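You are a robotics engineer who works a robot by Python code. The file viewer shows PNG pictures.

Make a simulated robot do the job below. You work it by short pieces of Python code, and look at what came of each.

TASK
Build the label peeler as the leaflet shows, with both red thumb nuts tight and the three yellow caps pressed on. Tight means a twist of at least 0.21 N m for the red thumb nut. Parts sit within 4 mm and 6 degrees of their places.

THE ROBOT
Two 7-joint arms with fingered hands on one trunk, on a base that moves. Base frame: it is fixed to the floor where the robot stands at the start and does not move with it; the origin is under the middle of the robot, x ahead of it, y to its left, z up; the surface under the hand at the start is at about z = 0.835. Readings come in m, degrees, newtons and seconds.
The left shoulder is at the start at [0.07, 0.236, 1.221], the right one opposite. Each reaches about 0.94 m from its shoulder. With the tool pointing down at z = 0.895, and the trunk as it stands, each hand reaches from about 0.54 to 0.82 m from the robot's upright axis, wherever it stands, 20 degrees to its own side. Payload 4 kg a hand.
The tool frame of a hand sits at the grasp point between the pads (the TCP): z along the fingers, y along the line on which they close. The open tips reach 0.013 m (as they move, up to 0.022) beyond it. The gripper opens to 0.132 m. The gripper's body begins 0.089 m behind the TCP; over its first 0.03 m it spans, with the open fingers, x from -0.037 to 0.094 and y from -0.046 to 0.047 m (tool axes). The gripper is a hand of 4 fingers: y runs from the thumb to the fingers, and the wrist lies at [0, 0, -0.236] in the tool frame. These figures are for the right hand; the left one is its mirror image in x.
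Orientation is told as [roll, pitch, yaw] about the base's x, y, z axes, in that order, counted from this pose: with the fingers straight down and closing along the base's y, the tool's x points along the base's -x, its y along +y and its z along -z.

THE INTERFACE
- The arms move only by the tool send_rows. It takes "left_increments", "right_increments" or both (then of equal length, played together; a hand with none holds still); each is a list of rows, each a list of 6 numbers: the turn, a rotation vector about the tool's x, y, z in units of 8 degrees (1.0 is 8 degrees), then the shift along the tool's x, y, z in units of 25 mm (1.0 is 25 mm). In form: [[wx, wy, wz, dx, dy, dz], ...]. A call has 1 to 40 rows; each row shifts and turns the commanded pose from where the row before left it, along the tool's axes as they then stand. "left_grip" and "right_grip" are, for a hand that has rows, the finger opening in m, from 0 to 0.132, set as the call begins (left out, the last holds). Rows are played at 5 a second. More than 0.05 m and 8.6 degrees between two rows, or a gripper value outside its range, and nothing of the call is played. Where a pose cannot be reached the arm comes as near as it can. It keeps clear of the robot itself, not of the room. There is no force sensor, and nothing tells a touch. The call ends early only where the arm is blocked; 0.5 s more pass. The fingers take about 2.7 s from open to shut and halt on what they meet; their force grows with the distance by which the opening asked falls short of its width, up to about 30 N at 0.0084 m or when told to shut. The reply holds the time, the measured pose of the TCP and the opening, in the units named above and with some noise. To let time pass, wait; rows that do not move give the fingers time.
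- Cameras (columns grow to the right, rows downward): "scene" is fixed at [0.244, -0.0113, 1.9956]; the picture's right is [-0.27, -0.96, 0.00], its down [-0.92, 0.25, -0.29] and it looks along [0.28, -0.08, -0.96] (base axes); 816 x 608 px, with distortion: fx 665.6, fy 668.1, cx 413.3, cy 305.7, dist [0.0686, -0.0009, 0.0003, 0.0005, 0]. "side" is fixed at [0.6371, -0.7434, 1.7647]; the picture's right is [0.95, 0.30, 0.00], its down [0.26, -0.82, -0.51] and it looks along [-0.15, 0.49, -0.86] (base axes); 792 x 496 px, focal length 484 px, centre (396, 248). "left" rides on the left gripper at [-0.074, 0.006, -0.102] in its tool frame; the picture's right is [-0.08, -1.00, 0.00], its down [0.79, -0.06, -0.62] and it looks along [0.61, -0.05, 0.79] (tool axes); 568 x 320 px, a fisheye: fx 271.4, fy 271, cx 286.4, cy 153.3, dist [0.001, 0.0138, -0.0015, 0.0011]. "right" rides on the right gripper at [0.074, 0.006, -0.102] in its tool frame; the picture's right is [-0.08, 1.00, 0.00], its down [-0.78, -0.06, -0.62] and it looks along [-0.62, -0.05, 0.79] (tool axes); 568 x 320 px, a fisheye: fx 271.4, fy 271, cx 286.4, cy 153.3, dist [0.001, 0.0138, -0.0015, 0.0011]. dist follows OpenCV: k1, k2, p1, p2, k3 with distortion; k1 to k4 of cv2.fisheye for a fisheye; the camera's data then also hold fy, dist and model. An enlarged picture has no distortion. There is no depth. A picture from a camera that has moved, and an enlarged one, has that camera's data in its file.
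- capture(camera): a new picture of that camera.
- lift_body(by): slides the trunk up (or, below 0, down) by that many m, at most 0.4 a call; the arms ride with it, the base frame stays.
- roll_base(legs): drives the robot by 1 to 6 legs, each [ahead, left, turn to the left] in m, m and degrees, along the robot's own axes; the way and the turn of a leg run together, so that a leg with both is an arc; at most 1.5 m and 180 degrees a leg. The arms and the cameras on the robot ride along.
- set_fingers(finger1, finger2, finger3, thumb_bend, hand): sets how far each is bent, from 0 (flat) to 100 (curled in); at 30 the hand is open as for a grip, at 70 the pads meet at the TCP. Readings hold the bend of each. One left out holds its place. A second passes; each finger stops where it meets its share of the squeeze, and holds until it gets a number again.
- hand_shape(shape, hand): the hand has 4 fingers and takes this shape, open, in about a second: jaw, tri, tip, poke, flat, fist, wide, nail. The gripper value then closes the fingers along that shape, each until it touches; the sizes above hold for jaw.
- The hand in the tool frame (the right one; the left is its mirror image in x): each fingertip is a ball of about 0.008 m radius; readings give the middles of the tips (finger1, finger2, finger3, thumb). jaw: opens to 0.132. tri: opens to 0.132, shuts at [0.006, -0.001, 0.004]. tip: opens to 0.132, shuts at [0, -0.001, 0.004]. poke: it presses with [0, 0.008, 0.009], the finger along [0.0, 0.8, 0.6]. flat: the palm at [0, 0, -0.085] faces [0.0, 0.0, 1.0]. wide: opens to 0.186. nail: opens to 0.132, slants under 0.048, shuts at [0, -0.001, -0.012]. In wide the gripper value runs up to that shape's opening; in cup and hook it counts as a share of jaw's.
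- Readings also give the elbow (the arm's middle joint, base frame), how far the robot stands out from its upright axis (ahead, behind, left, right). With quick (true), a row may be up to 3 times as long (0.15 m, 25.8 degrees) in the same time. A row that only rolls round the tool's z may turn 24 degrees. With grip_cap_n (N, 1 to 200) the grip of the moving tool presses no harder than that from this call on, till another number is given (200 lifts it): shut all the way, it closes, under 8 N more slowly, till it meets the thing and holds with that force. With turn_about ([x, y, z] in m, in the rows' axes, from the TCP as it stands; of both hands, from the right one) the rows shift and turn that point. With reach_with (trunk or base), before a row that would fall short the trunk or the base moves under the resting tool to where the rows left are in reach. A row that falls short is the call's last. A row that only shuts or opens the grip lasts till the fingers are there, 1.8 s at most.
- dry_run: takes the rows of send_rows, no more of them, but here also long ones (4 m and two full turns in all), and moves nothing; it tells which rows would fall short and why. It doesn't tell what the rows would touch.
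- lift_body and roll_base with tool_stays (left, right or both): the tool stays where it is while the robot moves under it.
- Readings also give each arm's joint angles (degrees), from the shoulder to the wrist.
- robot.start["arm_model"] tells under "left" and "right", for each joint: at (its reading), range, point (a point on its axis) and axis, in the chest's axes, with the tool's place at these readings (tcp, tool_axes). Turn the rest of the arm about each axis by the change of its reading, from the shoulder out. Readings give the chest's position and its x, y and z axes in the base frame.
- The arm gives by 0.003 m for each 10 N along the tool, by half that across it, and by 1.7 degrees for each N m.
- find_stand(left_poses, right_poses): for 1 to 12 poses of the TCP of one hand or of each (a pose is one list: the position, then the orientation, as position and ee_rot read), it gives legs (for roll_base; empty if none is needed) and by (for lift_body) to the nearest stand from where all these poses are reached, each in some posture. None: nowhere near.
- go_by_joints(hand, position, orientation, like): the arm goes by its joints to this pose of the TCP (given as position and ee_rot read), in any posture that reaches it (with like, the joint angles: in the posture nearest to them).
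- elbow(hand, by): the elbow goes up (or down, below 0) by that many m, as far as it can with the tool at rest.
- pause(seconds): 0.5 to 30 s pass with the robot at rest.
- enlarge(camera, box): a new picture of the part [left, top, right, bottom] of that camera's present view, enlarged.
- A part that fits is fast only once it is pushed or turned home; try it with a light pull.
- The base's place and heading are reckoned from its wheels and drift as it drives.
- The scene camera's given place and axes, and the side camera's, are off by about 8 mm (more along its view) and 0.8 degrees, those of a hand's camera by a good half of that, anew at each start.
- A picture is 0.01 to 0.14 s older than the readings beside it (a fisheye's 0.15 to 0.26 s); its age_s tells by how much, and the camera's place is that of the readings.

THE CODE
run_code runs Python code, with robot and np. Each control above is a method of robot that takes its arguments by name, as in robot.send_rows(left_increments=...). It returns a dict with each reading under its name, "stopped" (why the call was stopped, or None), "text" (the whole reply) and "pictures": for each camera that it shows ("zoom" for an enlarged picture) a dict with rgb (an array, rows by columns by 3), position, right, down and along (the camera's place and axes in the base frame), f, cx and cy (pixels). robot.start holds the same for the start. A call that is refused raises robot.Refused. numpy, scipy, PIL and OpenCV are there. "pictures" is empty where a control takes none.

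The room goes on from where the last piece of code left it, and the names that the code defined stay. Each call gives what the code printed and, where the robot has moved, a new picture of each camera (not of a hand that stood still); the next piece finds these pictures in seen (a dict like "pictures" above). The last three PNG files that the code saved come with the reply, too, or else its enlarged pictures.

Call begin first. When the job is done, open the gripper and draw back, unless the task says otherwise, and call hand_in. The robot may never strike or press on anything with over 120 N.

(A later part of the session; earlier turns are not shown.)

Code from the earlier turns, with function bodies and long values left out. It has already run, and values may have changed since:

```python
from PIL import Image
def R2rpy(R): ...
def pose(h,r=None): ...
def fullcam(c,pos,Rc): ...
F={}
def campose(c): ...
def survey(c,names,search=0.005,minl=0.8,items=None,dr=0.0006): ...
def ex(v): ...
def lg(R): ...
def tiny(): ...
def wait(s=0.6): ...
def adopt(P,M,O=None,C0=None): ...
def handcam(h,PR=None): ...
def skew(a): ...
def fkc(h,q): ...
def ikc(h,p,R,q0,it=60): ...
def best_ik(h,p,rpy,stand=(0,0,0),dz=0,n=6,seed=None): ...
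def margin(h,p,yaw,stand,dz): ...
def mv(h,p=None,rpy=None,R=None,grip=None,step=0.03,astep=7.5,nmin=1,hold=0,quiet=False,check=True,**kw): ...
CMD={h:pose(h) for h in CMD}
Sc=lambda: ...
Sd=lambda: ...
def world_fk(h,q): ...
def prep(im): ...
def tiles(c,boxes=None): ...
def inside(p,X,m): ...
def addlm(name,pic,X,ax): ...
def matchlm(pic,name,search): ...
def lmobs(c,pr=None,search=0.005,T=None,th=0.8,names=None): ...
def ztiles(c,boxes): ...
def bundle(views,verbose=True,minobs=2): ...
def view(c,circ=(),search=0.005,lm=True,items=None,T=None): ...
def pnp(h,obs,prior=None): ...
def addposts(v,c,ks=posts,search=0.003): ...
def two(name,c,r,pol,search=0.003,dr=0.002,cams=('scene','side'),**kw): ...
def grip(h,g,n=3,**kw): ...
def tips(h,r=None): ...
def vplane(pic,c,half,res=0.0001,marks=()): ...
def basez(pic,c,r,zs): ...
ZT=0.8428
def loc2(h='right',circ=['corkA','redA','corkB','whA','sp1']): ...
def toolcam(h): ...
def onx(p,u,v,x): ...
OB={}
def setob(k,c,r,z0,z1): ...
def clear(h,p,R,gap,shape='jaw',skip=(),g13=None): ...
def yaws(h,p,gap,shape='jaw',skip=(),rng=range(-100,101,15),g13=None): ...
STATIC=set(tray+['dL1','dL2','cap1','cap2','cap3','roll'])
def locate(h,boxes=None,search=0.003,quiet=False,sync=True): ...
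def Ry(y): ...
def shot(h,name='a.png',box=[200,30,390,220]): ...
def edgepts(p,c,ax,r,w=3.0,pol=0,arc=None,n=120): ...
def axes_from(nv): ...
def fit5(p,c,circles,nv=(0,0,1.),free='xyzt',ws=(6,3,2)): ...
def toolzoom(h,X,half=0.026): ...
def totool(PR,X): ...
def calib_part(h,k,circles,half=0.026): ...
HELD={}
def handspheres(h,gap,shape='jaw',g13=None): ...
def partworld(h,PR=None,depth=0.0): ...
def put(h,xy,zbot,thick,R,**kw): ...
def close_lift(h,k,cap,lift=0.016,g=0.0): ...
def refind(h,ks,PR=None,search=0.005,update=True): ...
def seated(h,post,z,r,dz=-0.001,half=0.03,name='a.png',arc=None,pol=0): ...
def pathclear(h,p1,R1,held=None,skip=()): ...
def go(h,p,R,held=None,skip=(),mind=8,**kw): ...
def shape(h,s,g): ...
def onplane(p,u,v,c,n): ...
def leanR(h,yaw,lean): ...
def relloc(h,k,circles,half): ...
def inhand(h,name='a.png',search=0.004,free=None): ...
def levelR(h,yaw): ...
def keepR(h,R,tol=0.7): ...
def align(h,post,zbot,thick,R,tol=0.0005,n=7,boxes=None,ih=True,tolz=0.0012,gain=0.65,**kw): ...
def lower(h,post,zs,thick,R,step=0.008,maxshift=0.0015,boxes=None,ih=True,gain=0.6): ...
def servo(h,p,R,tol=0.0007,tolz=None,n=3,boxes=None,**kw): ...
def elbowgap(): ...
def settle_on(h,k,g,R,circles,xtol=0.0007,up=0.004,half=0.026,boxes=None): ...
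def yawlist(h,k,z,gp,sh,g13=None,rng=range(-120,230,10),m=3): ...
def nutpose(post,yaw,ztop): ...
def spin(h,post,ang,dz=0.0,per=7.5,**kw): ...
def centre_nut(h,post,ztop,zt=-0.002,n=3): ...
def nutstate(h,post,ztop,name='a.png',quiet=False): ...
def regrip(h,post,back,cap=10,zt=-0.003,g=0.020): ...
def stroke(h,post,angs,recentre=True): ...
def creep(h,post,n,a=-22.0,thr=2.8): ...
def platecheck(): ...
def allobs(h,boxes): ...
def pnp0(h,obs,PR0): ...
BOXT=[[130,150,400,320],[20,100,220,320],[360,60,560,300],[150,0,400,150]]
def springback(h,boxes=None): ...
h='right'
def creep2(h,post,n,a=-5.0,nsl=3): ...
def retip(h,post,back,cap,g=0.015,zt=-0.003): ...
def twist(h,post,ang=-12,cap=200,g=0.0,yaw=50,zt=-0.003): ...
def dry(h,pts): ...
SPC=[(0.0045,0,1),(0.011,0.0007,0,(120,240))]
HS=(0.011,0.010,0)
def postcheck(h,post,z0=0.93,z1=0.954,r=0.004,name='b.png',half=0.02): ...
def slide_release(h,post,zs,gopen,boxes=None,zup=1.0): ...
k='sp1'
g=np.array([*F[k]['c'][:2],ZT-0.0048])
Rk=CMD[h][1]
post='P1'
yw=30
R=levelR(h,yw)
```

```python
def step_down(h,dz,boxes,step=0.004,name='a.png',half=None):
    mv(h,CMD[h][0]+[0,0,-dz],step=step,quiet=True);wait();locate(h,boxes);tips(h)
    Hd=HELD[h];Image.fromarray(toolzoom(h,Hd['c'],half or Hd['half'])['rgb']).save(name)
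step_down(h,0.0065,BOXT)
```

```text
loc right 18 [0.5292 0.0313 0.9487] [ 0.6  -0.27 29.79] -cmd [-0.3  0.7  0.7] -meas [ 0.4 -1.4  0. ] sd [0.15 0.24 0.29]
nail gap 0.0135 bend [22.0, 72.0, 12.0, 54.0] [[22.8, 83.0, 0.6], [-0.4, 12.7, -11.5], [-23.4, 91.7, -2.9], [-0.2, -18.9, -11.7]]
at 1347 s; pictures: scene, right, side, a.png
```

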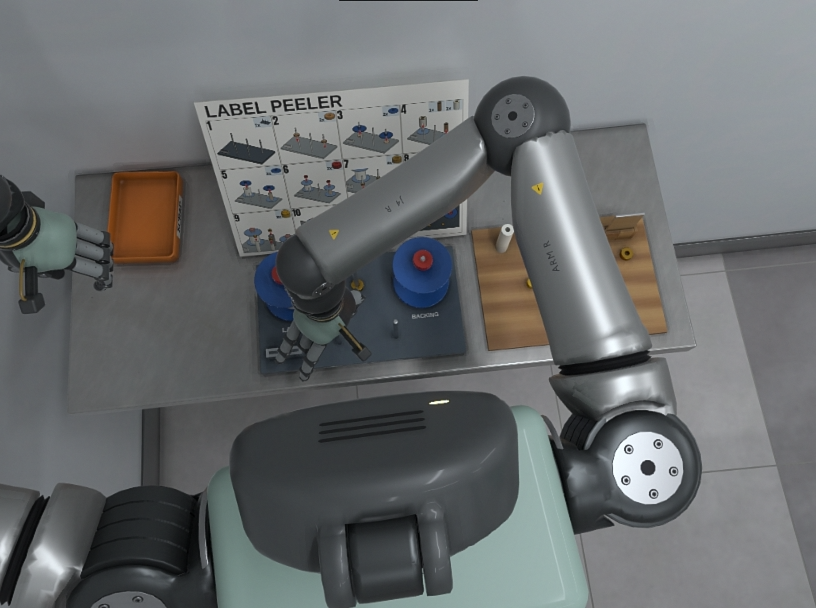

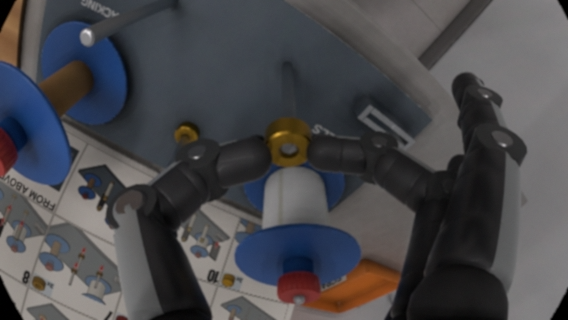

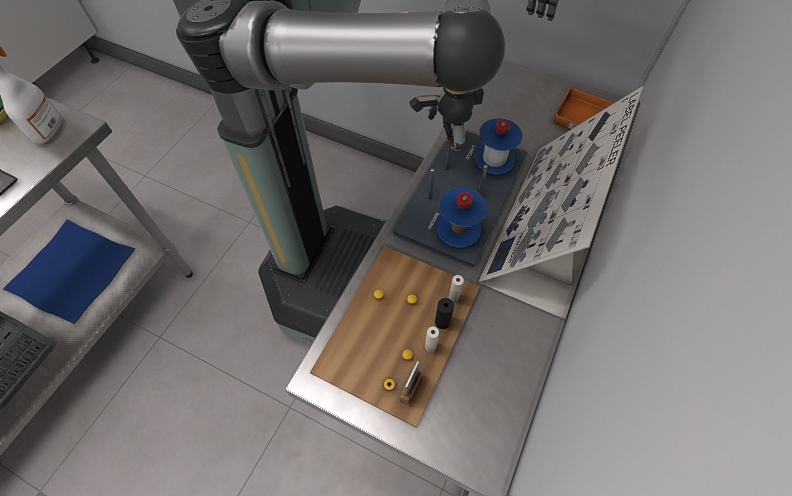

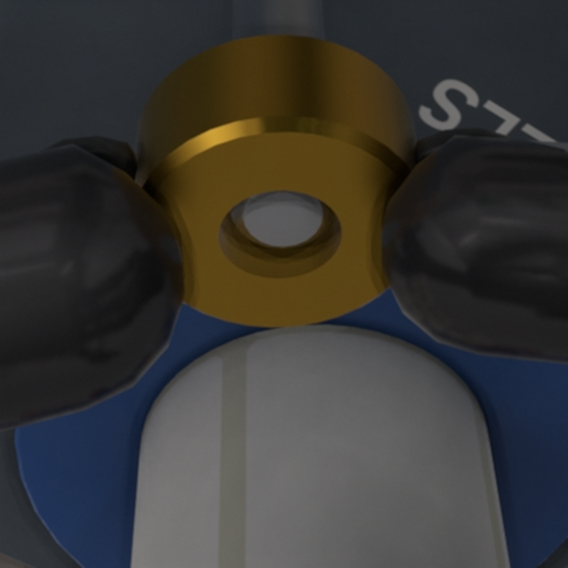

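```python
step_down(h,0.010,BOXT,name='c.png')
slide_release(h,post,[0.92,0.90,0.882],0.028,BOXT)
locate(h,BOXT);seated(h,post,0.8617,0.0109,dz=-0.0007,half=0.02);setob('sp'+post,F[post]['c'],0.011,0.85,0.862)
```

```text
loc right 15 [0.528  0.0305 0.938 ] [ 0.61 -0.29 29.81] -cmd [-1.2 -0.8 -0.7] -meas [ 0.1 -0.1 -0.2] sd [0.18 0.27 0.29]
nail gap 0.0134 bend [22.0, 72.0, 12.0, 54.0] [[22.8, 83.0, 0.6], [-0.4, 12.7, -11.5], [-23.4, 91.7, -2.9], [-0.2, -18.9, -11.7]]
 loc right 13 [0.528  0.0307 0.9196] [ 0.61 -0.29 29.82] -cmd [-0.1  0.2 -0.4] -meas [-0.1  0.1  0.7] sd [0.2  0.28 0.31]
(np.float64(50.1), 'P2') gap 0.0134
 loc right 11 [0.5287 0.031  0.9007] [ 0.62 -0.3  29.84] -cmd [0.6 0.4 0.7] -meas [-0.2  0.4 -0.1] sd [0.11 0.21 0.18]
(np.float64(48.8), 'P2') gap 0.0115
 loc right 9 [0.5281 0.0308 0.8811] [ 0.64 -0.25 29.86] -cmd [-0.2  0.1 -0.9] -meas [ 0.3 -0.4  0.3] sd [0.11 0.21 0.21]
(np.float64(45.0), 'nutL') gap 0.0113
nail gap 0.0283 bend [2.0, 67.0, 3.0, 50.0] [[22.8, 102.2, -11.9], [-0.2, 21.5, -10.8], [-23.6, 99.9, -10.6], [-0.4, -23.7, -11.9]]
go right [0.5292, 0.0309, 1.0006] [0.3, 0.0, 29.8] gap 0.0283 q [108, 1, -107, 116, -67, 9, 80] elb [0.5573, -0.2361, 1.416] clear (np.float64(44.2), 'nutL')
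 loc right 24 [0.5296 0.0306 1.0012] [ 0.23  0.03 29.77] -cmd [ 0.4 -0.3  0.6] -meas [ 0.4 -0.3  0.6] sd [0.08 0.15 0.21]
seated P1 [-0.59  0.37  0.12] tilt [5.02 1.33] inl 0.70
at 1359 s; pictures: scene, right, side, c.png, b.png, a.png
```

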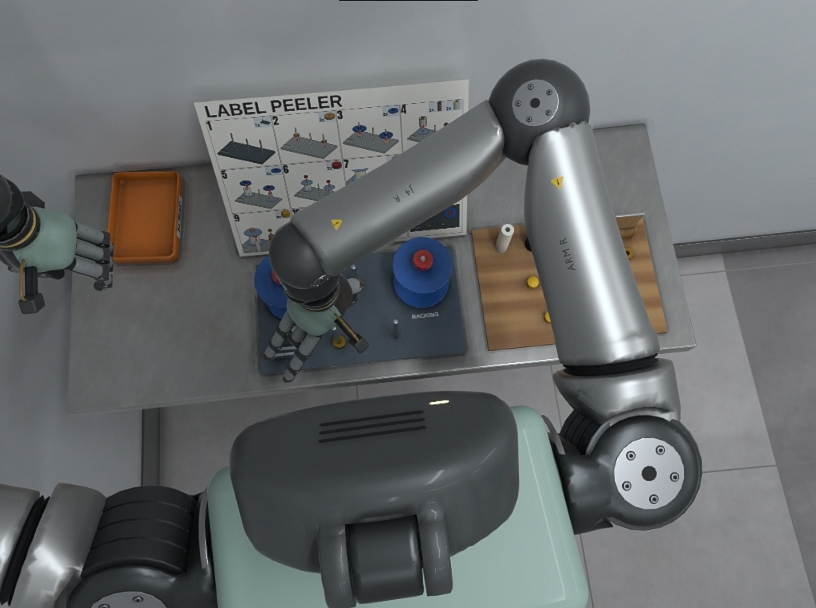

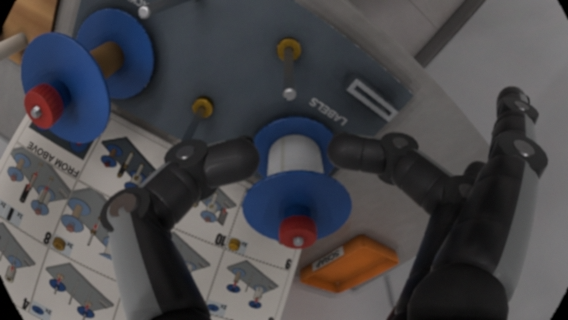

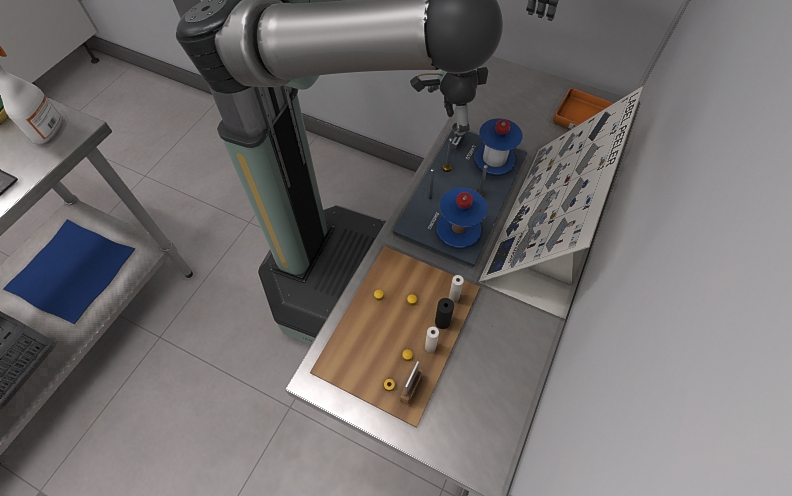

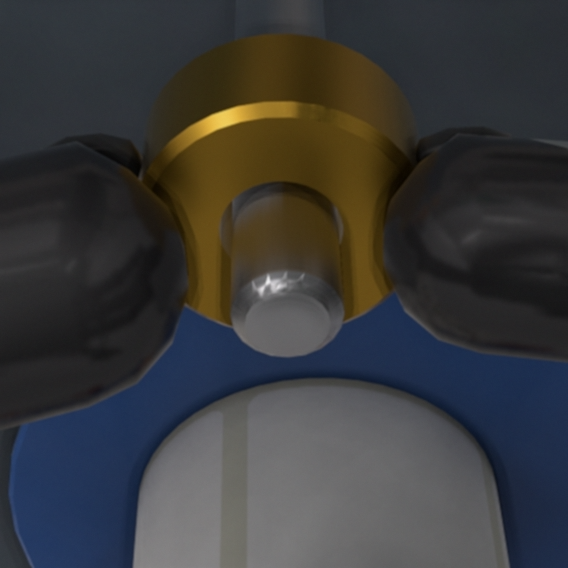

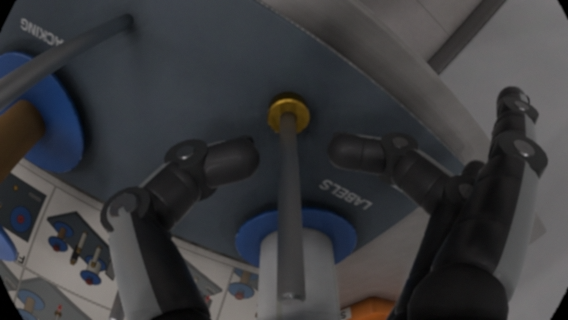

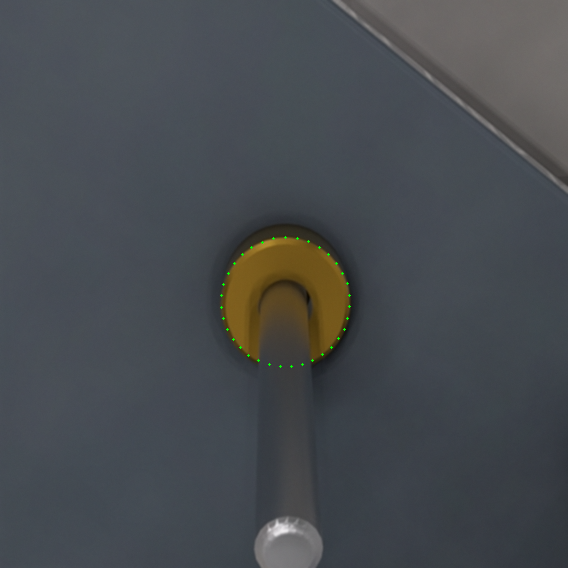

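```python
k='sp3';print({q:(OB[q][0].round(4).tolist(),)+OB[q][1:] for q in['peel0','peel5','peel10','hold0','hold5','hold10']})
def nailpose(k,yaw,pit,roll=-2,dz=-0.0048):
    R=Ry(yaw)@ex([0,np.radians(pit),0])@ex([np.radians(roll),0,0]);pin=np.array([0,0,-0.0115])
    return np.array([*F[k]['c'][:2],ZT+dz+0.0115])-R@pin,R
res=[]
for yaw in range(-60,200,5):
    for pit in(-16,-12,-8,-4,0,4,8,12,16):
        p,R=nailpose(k,yaw,pit)
        c=min(clear(h,p+[0,0,dz],R,0.03,'nail',[k]) for dz in(0,0.02,0.05,0.09))
        res.append((float(c[0]),yaw,pit,c[1]))
for pit in(0,4,8,12,16,-4,-8,-12,-16): print(pit,sorted([r for r in res if r[2]==pit],reverse=True)[:4])
```

```text
{'peel0': ([0.5994, -0.4848], 0.003, 0.83, np.float64(0.9368115727676797)), 'peel5': ([0.5954, -0.5088], 0.003, 0.83, np.float64(0.9368115727676797)), 'peel10': ([0.5913, -0.5329], 0.003, 0.83, np.float64(0.9368115727676797)), 'hold0': ([0.5994, -0.4848], 0.011, 0.83, 0.875), 'hold5': ([0.5954, -0.5088], 0.011, 0.83, 0.875), 'hold10': ([0.5913, -0.5329], 0.011, 0.83, 0.875)}
0 [(-2.6, 180, 0, 'peel7'), (-3.4, 175, 0, 'peel7'), (-3.6, 185, 0, 'peel10'), (-4.0, 170, 0, 'peel1')]
4 [(2.9, 180, 4, 'cap3'), (1.8, 185, 4, 'peel10'), (0.3, 175, 4, 'cap3'), (-1.1, 190, 4, 'peel10')]
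8 [(6.2, 185, 8, 'peel5'), (5.0, 190, 8, 'peel10'), (3.6, 180, 8, 'cap3'), (2.4, 195, 8, 'peel10')]
12 [(5.2, 185, 12, 'peel5'), (4.6, 190, 12, 'peel4'), (4.2, 180, 12, 'cap3'), (3.8, 195, 12, 'peel3')]
16 [(6.2, 185, 16, 'peel6'), (5.9, 190, 16, 'peel5'), (5.7, 195, 16, 'peel4'), (4.8, 180, 16, 'cap3')]
-4 [(-1.8, 15, -4, 'peel10'), (-3.7, -10, -4, 'whB'), (-4.6, 10, -4, 'cap3'), (-5.2, 20, -4, 'peel10')]
-8 [(0.6, 15, -8, 'cap3'), (0.4, 20, -8, 'peel10'), (-2.8, 25, -8, 'peel10'), (-3.1, -10, -8, 'whB')]
-12 [(6.3, 20, -12, 'peel10'), (3.3, 25, -12, 'peel10'), (1.5, 15, -12, 'cap3'), (0.2, 30, -12, 'peel10')]
-16 [(7.7, 20, -16, 'cap3'), (6.0, 25, -16, 'hold10'), (3.2, 30, -16, 'hold10'), (2.3, 15, -16, 'cap3')]
at 1359 s; pictures: none, as the robot has not moved
```

```python
grip(h,0.030,1)
g,R=nailpose(k,20,-14)
print(min(clear(h,g+[0,0,dz],R,0.03,'nail',[k]) for dz in(0,0.01,0.02,0.05,0.09)))
go(h,CMD[h][0]+[0,0,0.02],CMD[h][1])
go(h,np.array([0.55,-0.28,1.02]),Ry(20))
print(dry(h,[([0.55,-0.42,0.99],R),(g+[0,0,0.13],R),(g,R)]))
go(h,np.array([0.55,-0.42,0.99]),R)
go(h,g+[0,0,0.13],R);locate(h)
go(h,g+[0,0,0.06],R,step=0.012,skip=[k],mind=5);locate(h)
Image.fromarray(robot.enlarge(camera='side',box=[330,300,470,410])['pictures']['zoom']['rgb']).save('c.png')
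```

```text
(np.float64(7.3), 'cap3')
go right [0.5286, 0.031, 1.0221] [0.3, 0.0, 29.8] gap 0.0289 q [110, 2, -105, 116, -68, 11, 80] elb [0.5519, -0.2407, 1.4288] clear (np.float64(50.4), 'P1')
go right [0.548, -0.2795, 1.0168] [0.0, 0.0, 20.3] gap 0.0289 q [116, 55, -121, 132, -74, 5, 49] elb [0.4034, -0.5166, 1.4065] clear (np.float64(55.2), 'nutR')
every row is in reach
go right [0.5512, -0.419, 0.9902] [2.2, -14.0, 19.8] gap 0.0289 q [116, 90, -122, 126, -71, -4, 11] elb [0.2293, -0.586, 1.3175] clear (np.float64(66.9), 'nutR')
go right [0.5569, -0.5176, 0.9678] [1.9, -14.3, 19.8] gap 0.0289 q [112, 94, -120, 110, -69, 0, -9] elb [0.2037, -0.5805, 1.3095] clear (np.float64(40.4), 'peel10')
 loc right 1 [ 0.5567 -0.5176  0.9677] [  1.9  -14.29  19.8 ] -cmd [-0.2  0.  -0.1] -meas [-0.2  0.  -0.1] sd [0.33 0.23 0.64]
go right [0.5543, -0.5142, 0.8987] [1.5, -14.0, 20.0] gap 0.0289 q [104, 90, -126, 107, -55, -2, -10] elb [0.2276, -0.5855, 1.3108] clear (np.float64(16.5), 'peel10')
 loc right 1 [ 0.5554 -0.515   0.8991] [  1.49 -14.01  20.  ] -cmd [ 1.1 -0.8  0.4] -meas [ 1.1 -0.8  0.4] sd [0.48 0.19 0.69]
at 1371 s; pictures: scene, right, side, c.png
```

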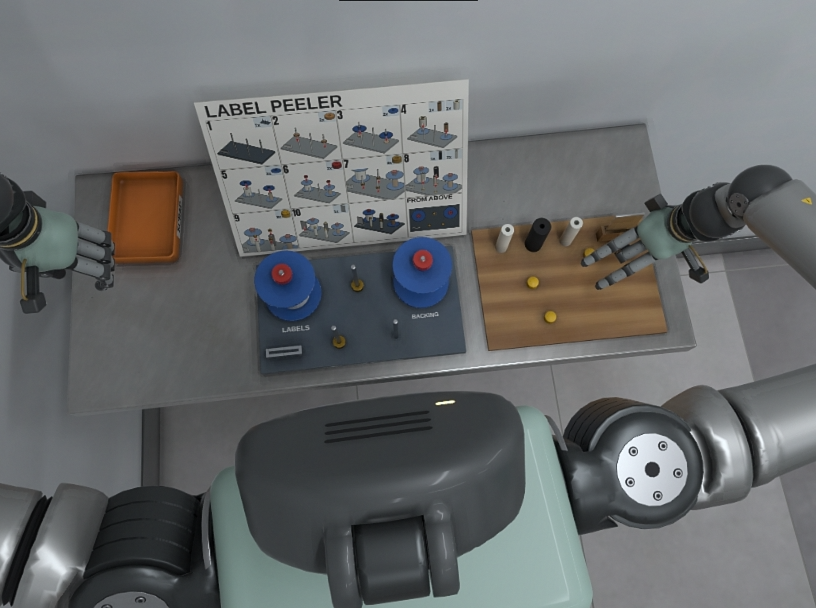

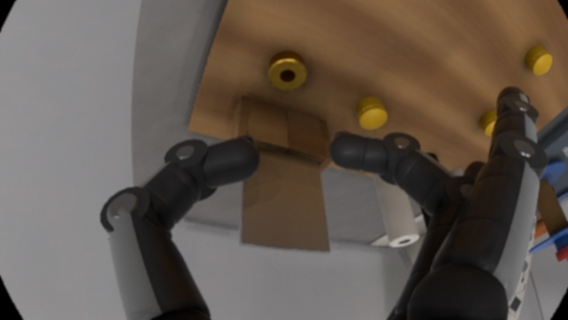

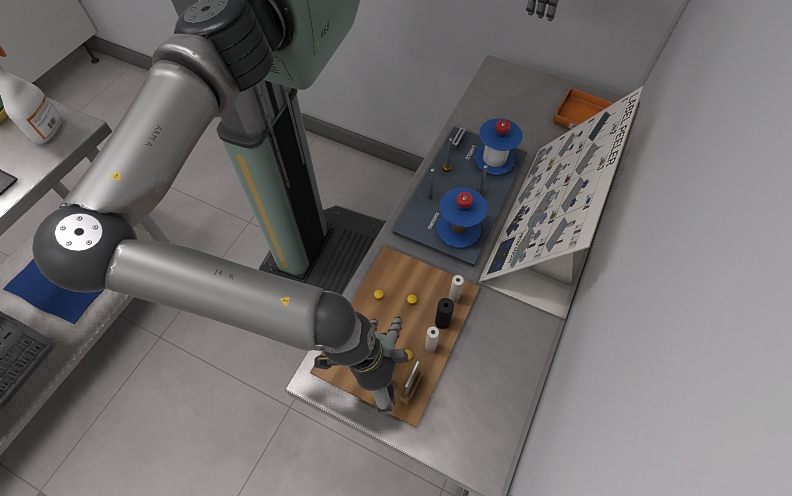

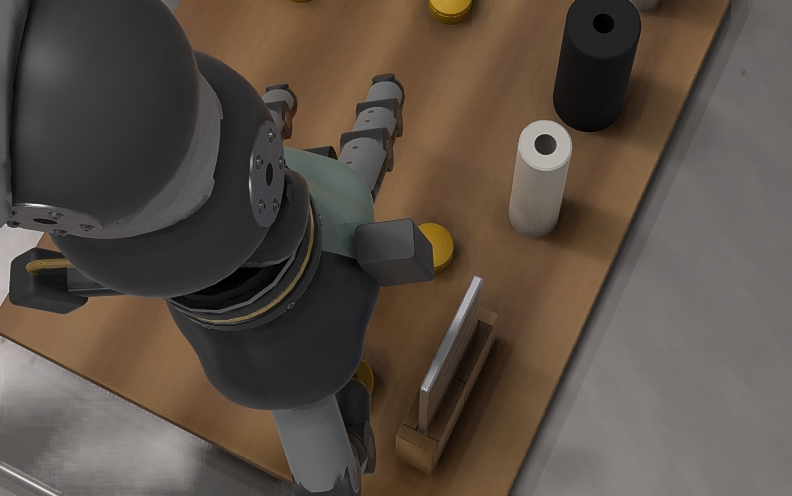

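```python
servo(h,g+[0,0,0.035],R,step=0.01,n=2,tol=0.001,tolz=0.002)
servo(h,g+[0,0,0.018],R,step=0.008,n=2,tol=0.001,tolz=0.002)
Image.fromarray(robot.enlarge(camera='side',box=[330,300,470,410])['pictures']['zoom']['rgb']).save('c.png')
```

```text
loc right 1 [ 0.5574 -0.5148  0.8747] [  2.5 -13.8  19.9] -cmd [0.7 0.6 1.3] -meas [ 0.4 -0.5  0.2] sd [0.45 0.18 0.56]
 loc right 1 [ 0.5566 -0.516   0.8557] [  2.1 -14.2  20.2] -cmd [-0.2 -0.6 -0.7] -meas [-0.2 -1.9 -0.7] sd [0.57 0.23 0.57]
at 1374 s; pictures: scene, right, side, c.png
```

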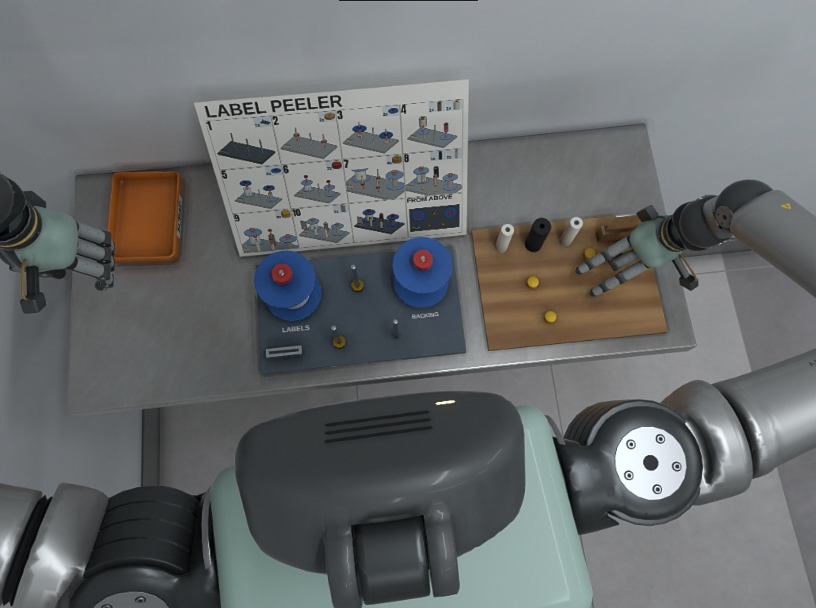

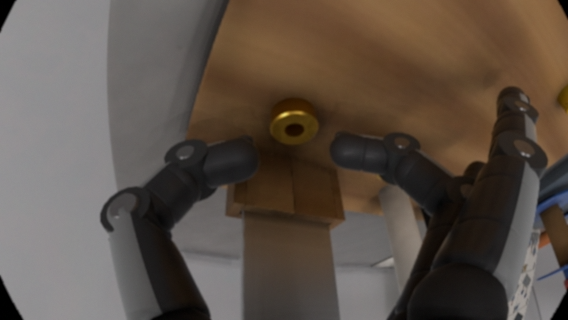

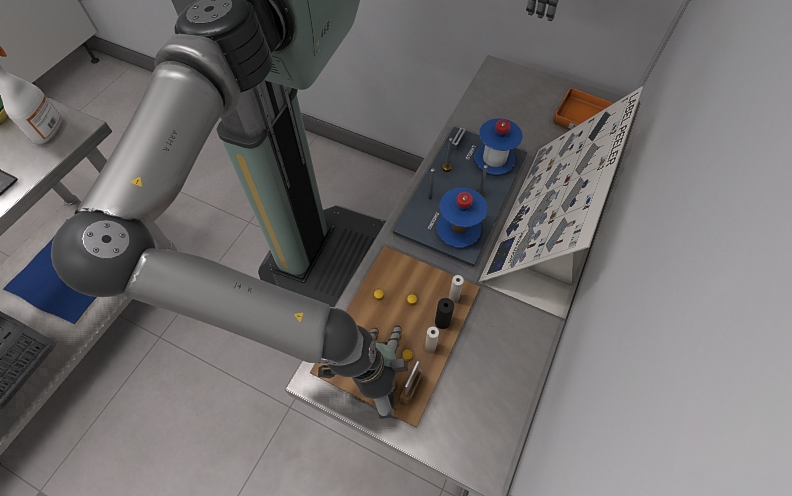

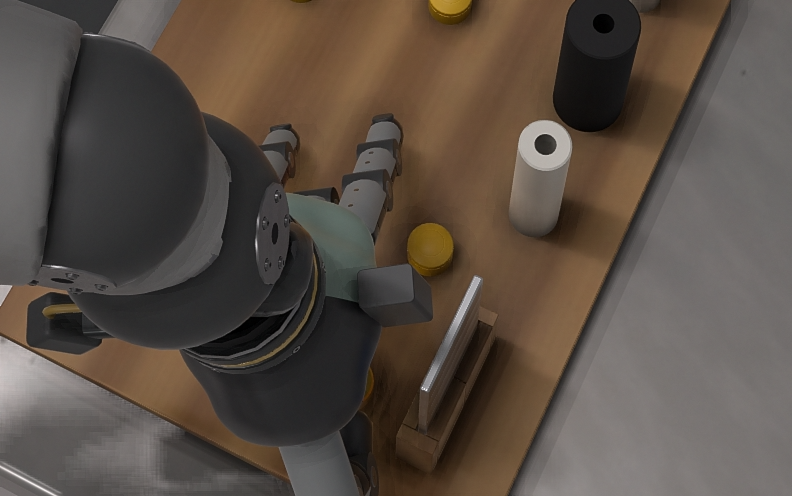

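```python
def settle2(h,k,g,R,circles,drop=0.003,xtol=0.0007,up=0.005,half=0.018,boxes=None):
    servo(h,g+[0,0,up],R,step=0.008,n=3,tol=0.0007,tolz=0.0015,boxes=boxes);R=keepR(h,R,0.5);ux=R[:,0]*[1,1,0];ux/=np.linalg.norm(ux)
    for i in range(3):
        mv(h,g,R=R,quiet=True);wait();PR=locate(h,boxes,sync=False);c=totool(PR,F[k]['c']-[0,0,drop]);print('  pinch',(c*1000).round(2))
        if abs(c[0])<xtol or i==2: break
        g=g+ux*0.8*c[0];mv(h,g+[0,0,0.002],R=R,quiet=True)
    calib_part(h,k,circles,half);tips(h)
g,R=nailpose(k,20,-14,dz=-0.0052)
settle2(h,k,g,R,SPC);tiny()
```

```text
loc right 1 [ 0.5565 -0.5151  0.844 ] [  2.1 -14.3  20.4] -cmd [-0.2  0.2  1.1] -meas [ 0.7 -0.8  0.4] sd [0.63 0.25 0.53]
 loc right 1 [ 0.5564 -0.5162  0.8406] [  1.6 -13.8  19.9] -cmd [-0.3 -0.9  2.7] -meas [-0.3 -1.2 -1.1] sd [0.66 0.25 0.54]
  pinch [-0.06  0.61 -9.22]
before [ -0.82   0.73 -12.12] [ 4.5957 11.2155] 0.7
nail gap 0.0301 bend [1.0, 66.0, 2.0, 50.0] [[23.0, 103.3, -12.8], [0.6, 23.1, -11.0], [-23.6, 99.9, -10.6], [0.5, -24.2, -12.8]]
at 1377 s; pictures: scene, right, side, t.png
```

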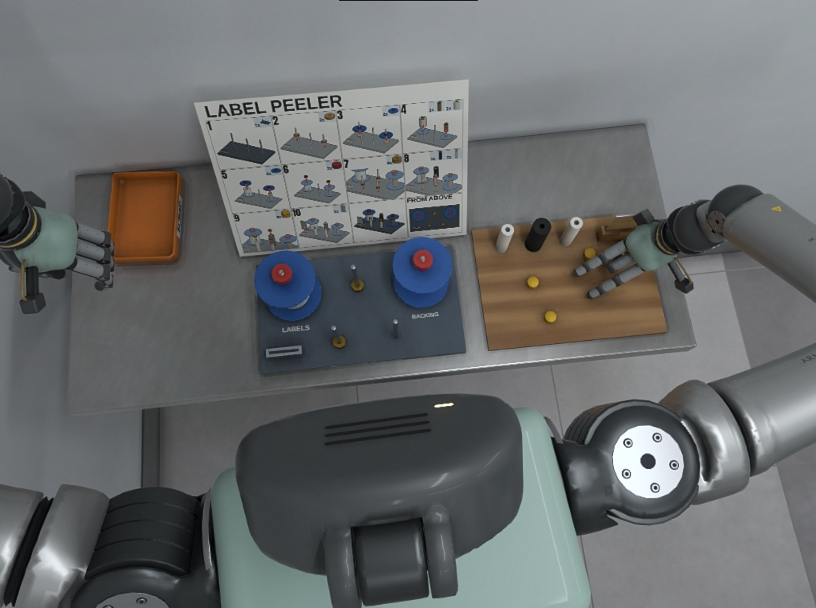

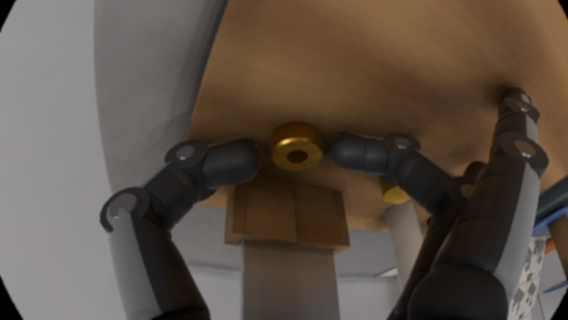

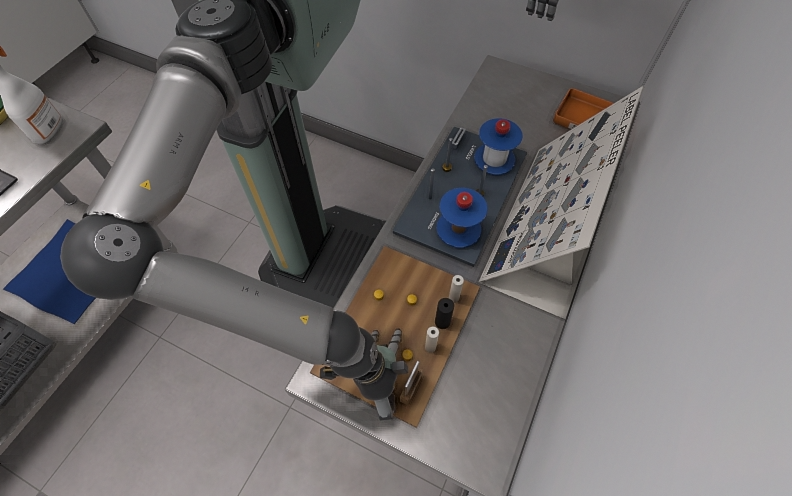

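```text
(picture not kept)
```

```python
HELD[h]['circles']=[(0.00456,0,1),(0.01085,0.0007,0,(120,240))]
f=close_lift(h,k,5,lift=0.016,g=0.0)
```

```text
nail gap 0.017 bend [3.0, 72.0, 14.0, 52.0] [[23.5, 101.6, -10.5], [-0.4, 13.7, -10.5], [-22.7, 87.7, -1.4], [-0.9, -20.7, -13.4]]
 inhand sp3 [ -0.63  -2.23 -12.2 ] tilt [12.33 -1.55] inl 0.84 moved [ 0.2  -2.95 -0.08]
nail gap 0.0157 bend [10.0, 71.0, 12.0, 52.0] [[23.5, 92.3, -4.2], [-0.4, 13.7, -10.5], [-23.2, 91.6, -3.6], [0.2, -20.1, -13.1]]
 inhand sp3 [ -0.59  -2.42 -10.92] tilt [11.85  0.89] inl 0.88 moved [ 0.03 -0.19  1.28]
at 1380 s; pictures: scene, right, side, b.png, a.png
```

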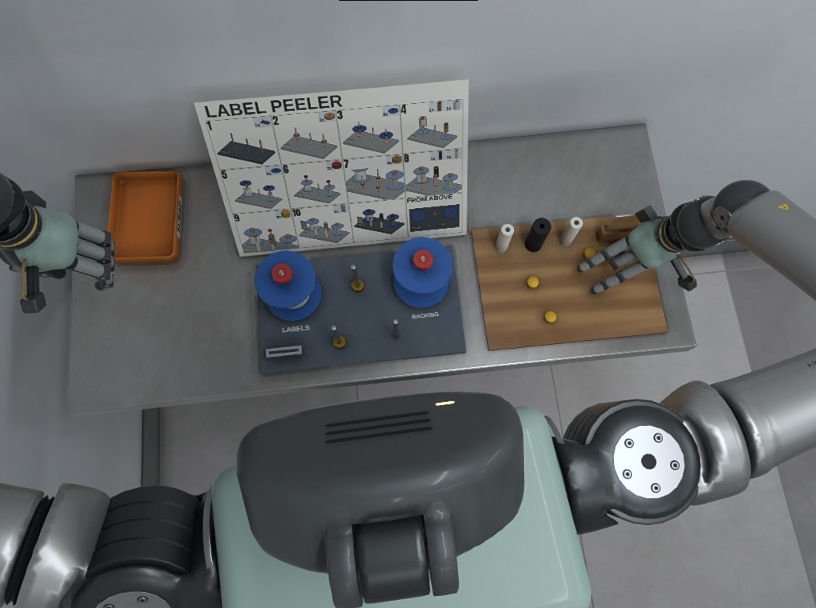

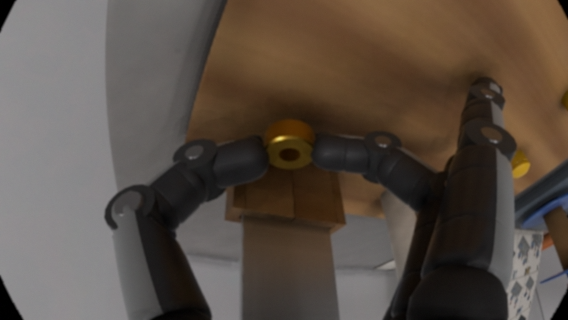

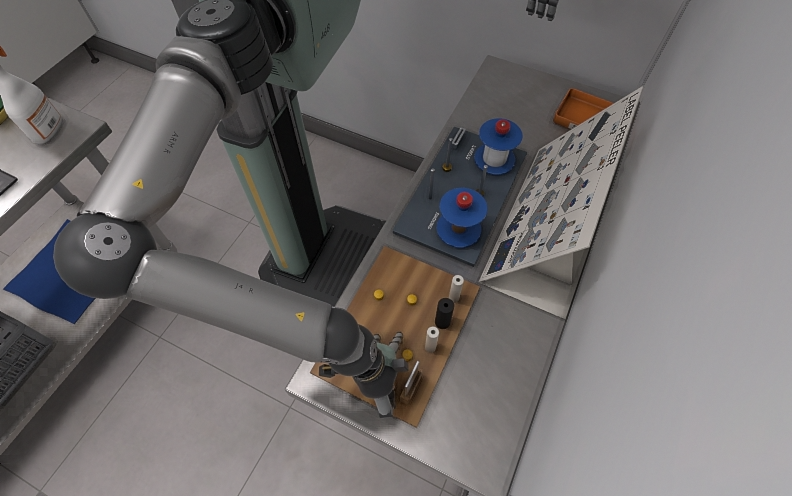

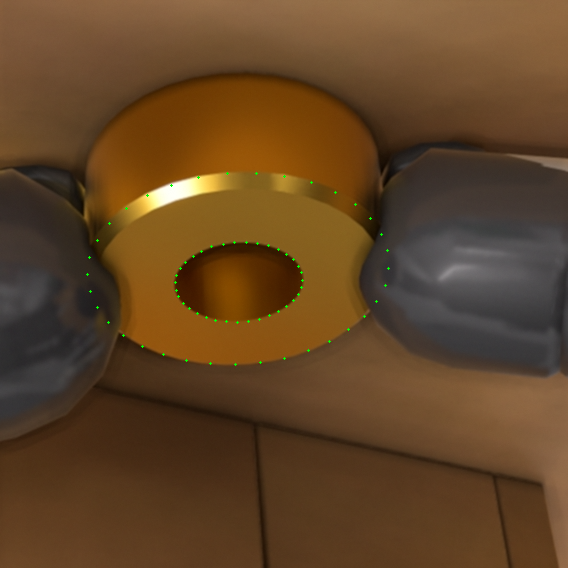

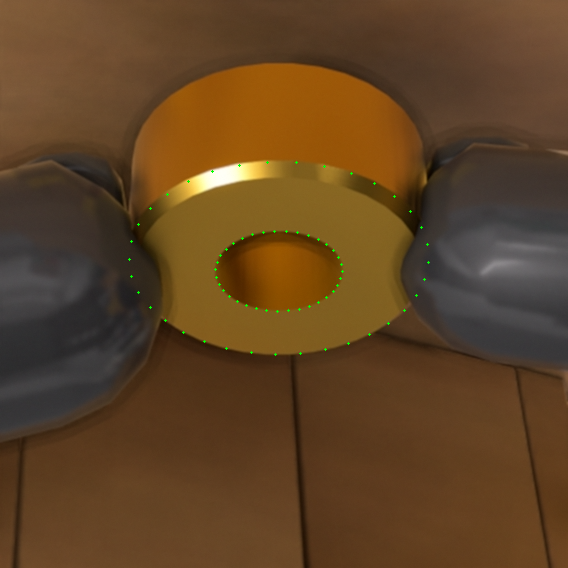

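```python
del OB[k];R=CMD[h][1];xy=[0.492,-0.485]
go(h,put(h,xy,ZT+0.012,0.010,R),R,held=HS,step=0.01,mind=4);inhand(h,'b.png')
R=levelR(h,20);print(R2rpy(R))
mv(h,put(h,xy,ZT+0.004,0.010,R),R=R,step=0.004,quiet=True);wait();CMD[h]=pose(h)
mv(h,put(h,xy,ZT-0.0007,0.010,R),R=R,step=0.003,quiet=True);wait();inhand(h,'c.png')
grip(h,0.030,1);wait(0.8);PRs=pose(h);inhand(h);print(partworld(h,PRs))
mv(h,CMD[h][0]+[0,0,0.04],step=0.008,quiet=True);wait()
```

```text
go right [0.4927, -0.482, 0.8515] [1.9, -13.8, 19.9] gap 0.0157 q [92, 96, -125, 115, -46, -10, -11] elb [0.1891, -0.5804, 1.3046] clear (np.float64(8.3), 'hold10')
 inhand sp3 [ -0.85  -2.44 -10.58] tilt [11.69  1.02] inl 0.79 moved [-0.26 -0.02  0.34]
[ -1.0406 -11.6946  20.1066]
 inhand sp3 [ -0.84  -2.27 -10.35] tilt [11.45 -0.57] inl 0.75 moved [0.02 0.17 0.24]
 inhand sp3 [-1.69 -3.55 -7.9 ] tilt [9.92 0.92] inl 0.76 moved [-0.85 -1.28  2.45]
[ 0.4931 -0.4856  0.8524]
at 1391 s; pictures: scene, right, side, b.png, c.png, a.png
```

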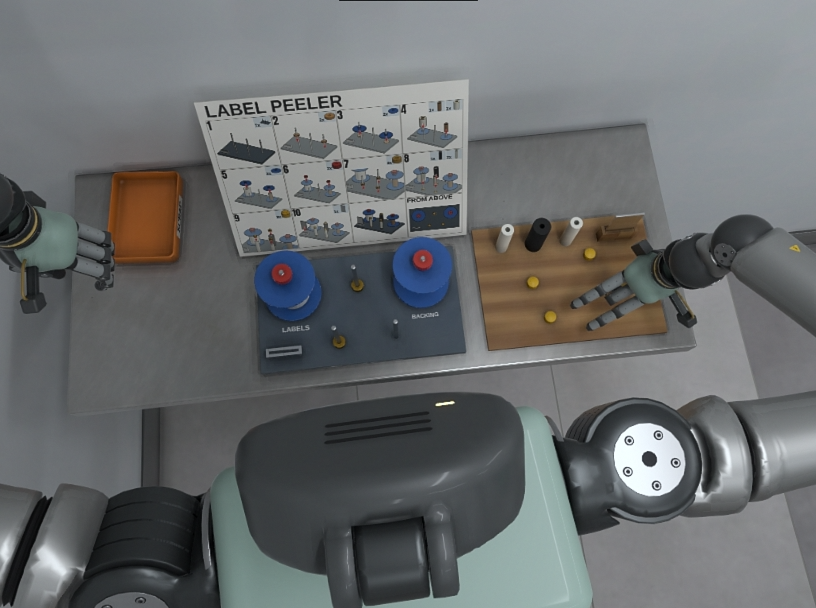

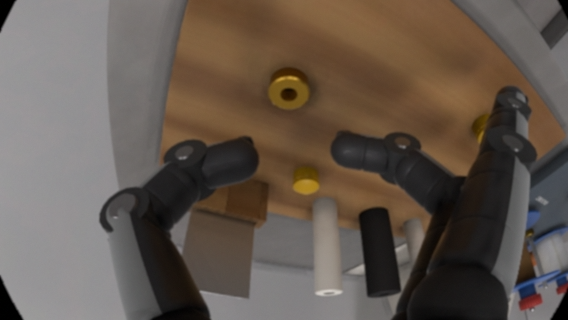

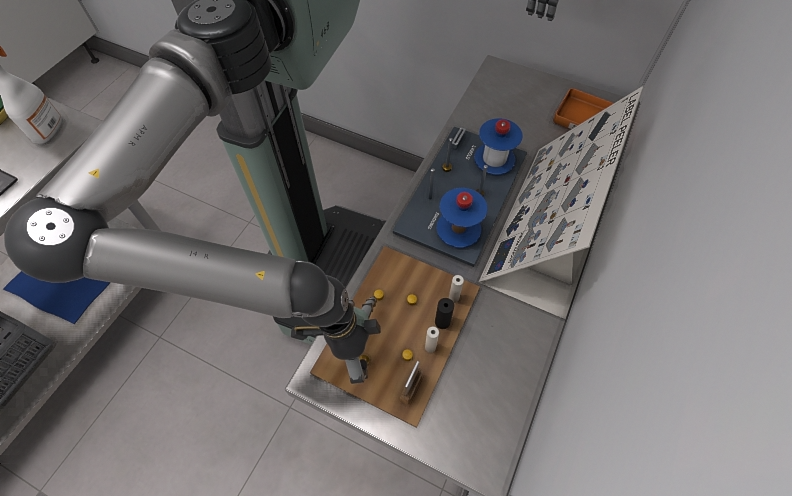

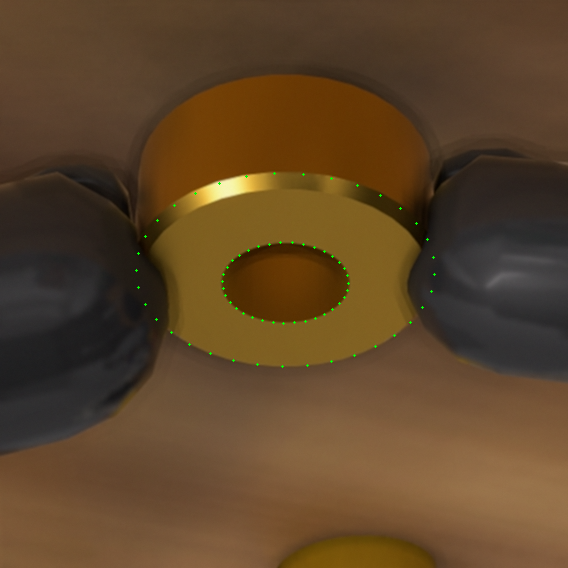

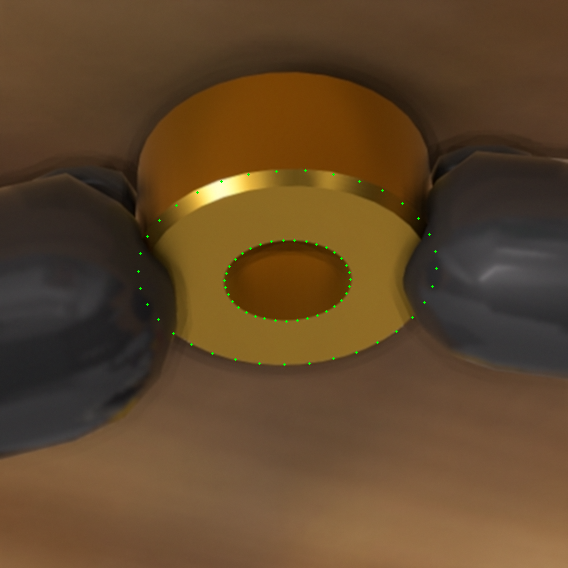

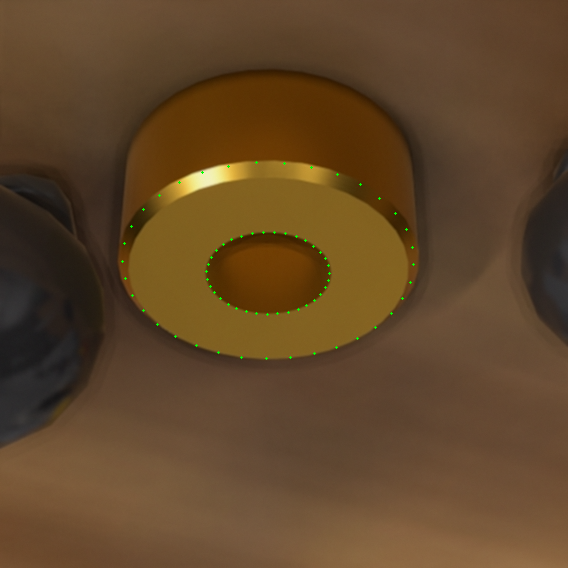

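```python
F[k]['c']=np.array([0.4931,-0.4856,0.8527]);setob(k,F[k]['c'],0.011,0.83,0.853);STATIC.add(k)
CMD[h]=pose(h)
g,R=nailpose(k,80,0)
go(h,g+[0,0,0.05],R,skip=[k]);locate(h)
servo(h,g+[0,0,0.02],R,step=0.01,n=2,tol=0.001,tolz=0.002)
settle2(h,k,g,R,SPC)
HELD[h]['circles']=[(0.00455,0,1),(0.0108,0.0007,0,(120,240))]
f=close_lift(h,k,5,lift=0.024,g=0.0)
```

```text
go right [0.4926, -0.4847, 0.8868] [1.8, -0.3, 80.0] gap 0.0298 q [91, 85, -114, 112, -70, -8, -58] elb [0.2563, -0.5821, 1.3117] clear (np.float64(28.7), 'peel4')
 loc right 1 [ 0.4937 -0.4855  0.8865] [ 1.79 -0.29 80.  ] -cmd [ 1.1 -0.8 -0.3] -meas [ 1.1 -0.8 -0.3] sd [0.1  0.37 0.69]
 loc right 1 [ 0.4928 -0.4857  0.8585] [ 1.9 -0.3 79.9] -cmd [ 0.1 -0.1  0.5] -meas [ 0.5 -0.5 -0.2] sd [0.09 0.41 0.62]
 loc right 1 [ 0.4923 -0.4862  0.8426] [ 1.9 -0.3 79.9] -cmd [-0.4 -0.7 -0.4] -meas [0.5 0.3 0.3] sd [0.09 0.45 0.58]
 loc right 1 [ 0.4935 -0.4858  0.8429] [ 1.9 -0.3 79.9] -cmd [ 0.9 -0.   0.1] -meas [-0.1  0.6  0.4] sd [0.09 0.5  0.64]
 loc right 1 [ 0.4925 -0.4856  0.842 ] [ 1.9 -0.3 79.9] -cmd [-0.5  0.  -1. ] -meas [ 0.6 -0.4 -0.2] sd [0.09 0.46 0.58]
 loc right 1 [ 0.4929 -0.4853  0.8395] [ 1.8 -0.2 79.8] -cmd [0.2 0.3 1.5] -meas [0.9 0.  0.1] sd [0.09 0.44 0.55]
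  pinch [  0.24   0.06 -10.19]
before [  0.17   0.19 -13.19] [ 4.5549 10.8167] 0.8625
nail gap 0.0311 bend [1.0, 66.0, 2.0, 50.0] [[21.9, 101.8, -11.0], [0.0, 23.1, -11.8], [-23.1, 101.3, -12.4], [0.0, -24.2, -12.6]]
nail gap 0.0168 bend [13.0, 71.0, 15.0, 53.0] [[23.7, 90.9, -1.7], [0.6, 14.6, -11.0], [-23.6, 88.7, -2.6], [-0.1, -20.5, -12.8]]
 inhand sp3 [  1.71  -1.91 -13.6 ] tilt [ 0.27 -2.38] inl 0.91 moved [ 1.53 -2.1  -0.41]
nail gap 0.0159 bend [16.0, 71.0, 22.0, 53.0] [[23.0, 86.8, -0.9], [0.6, 14.6, -11.0], [-22.7, 81.8, 0.5], [-0.4, -18.4, -13.0]]
 inhand sp3 [  1.77  -1.5  -13.25] tilt [ 0.18 -2.11] inl 0.84 moved [0.06 0.41 0.35]
at 1404 s; pictures: scene, right, side, b.png, a.png
```

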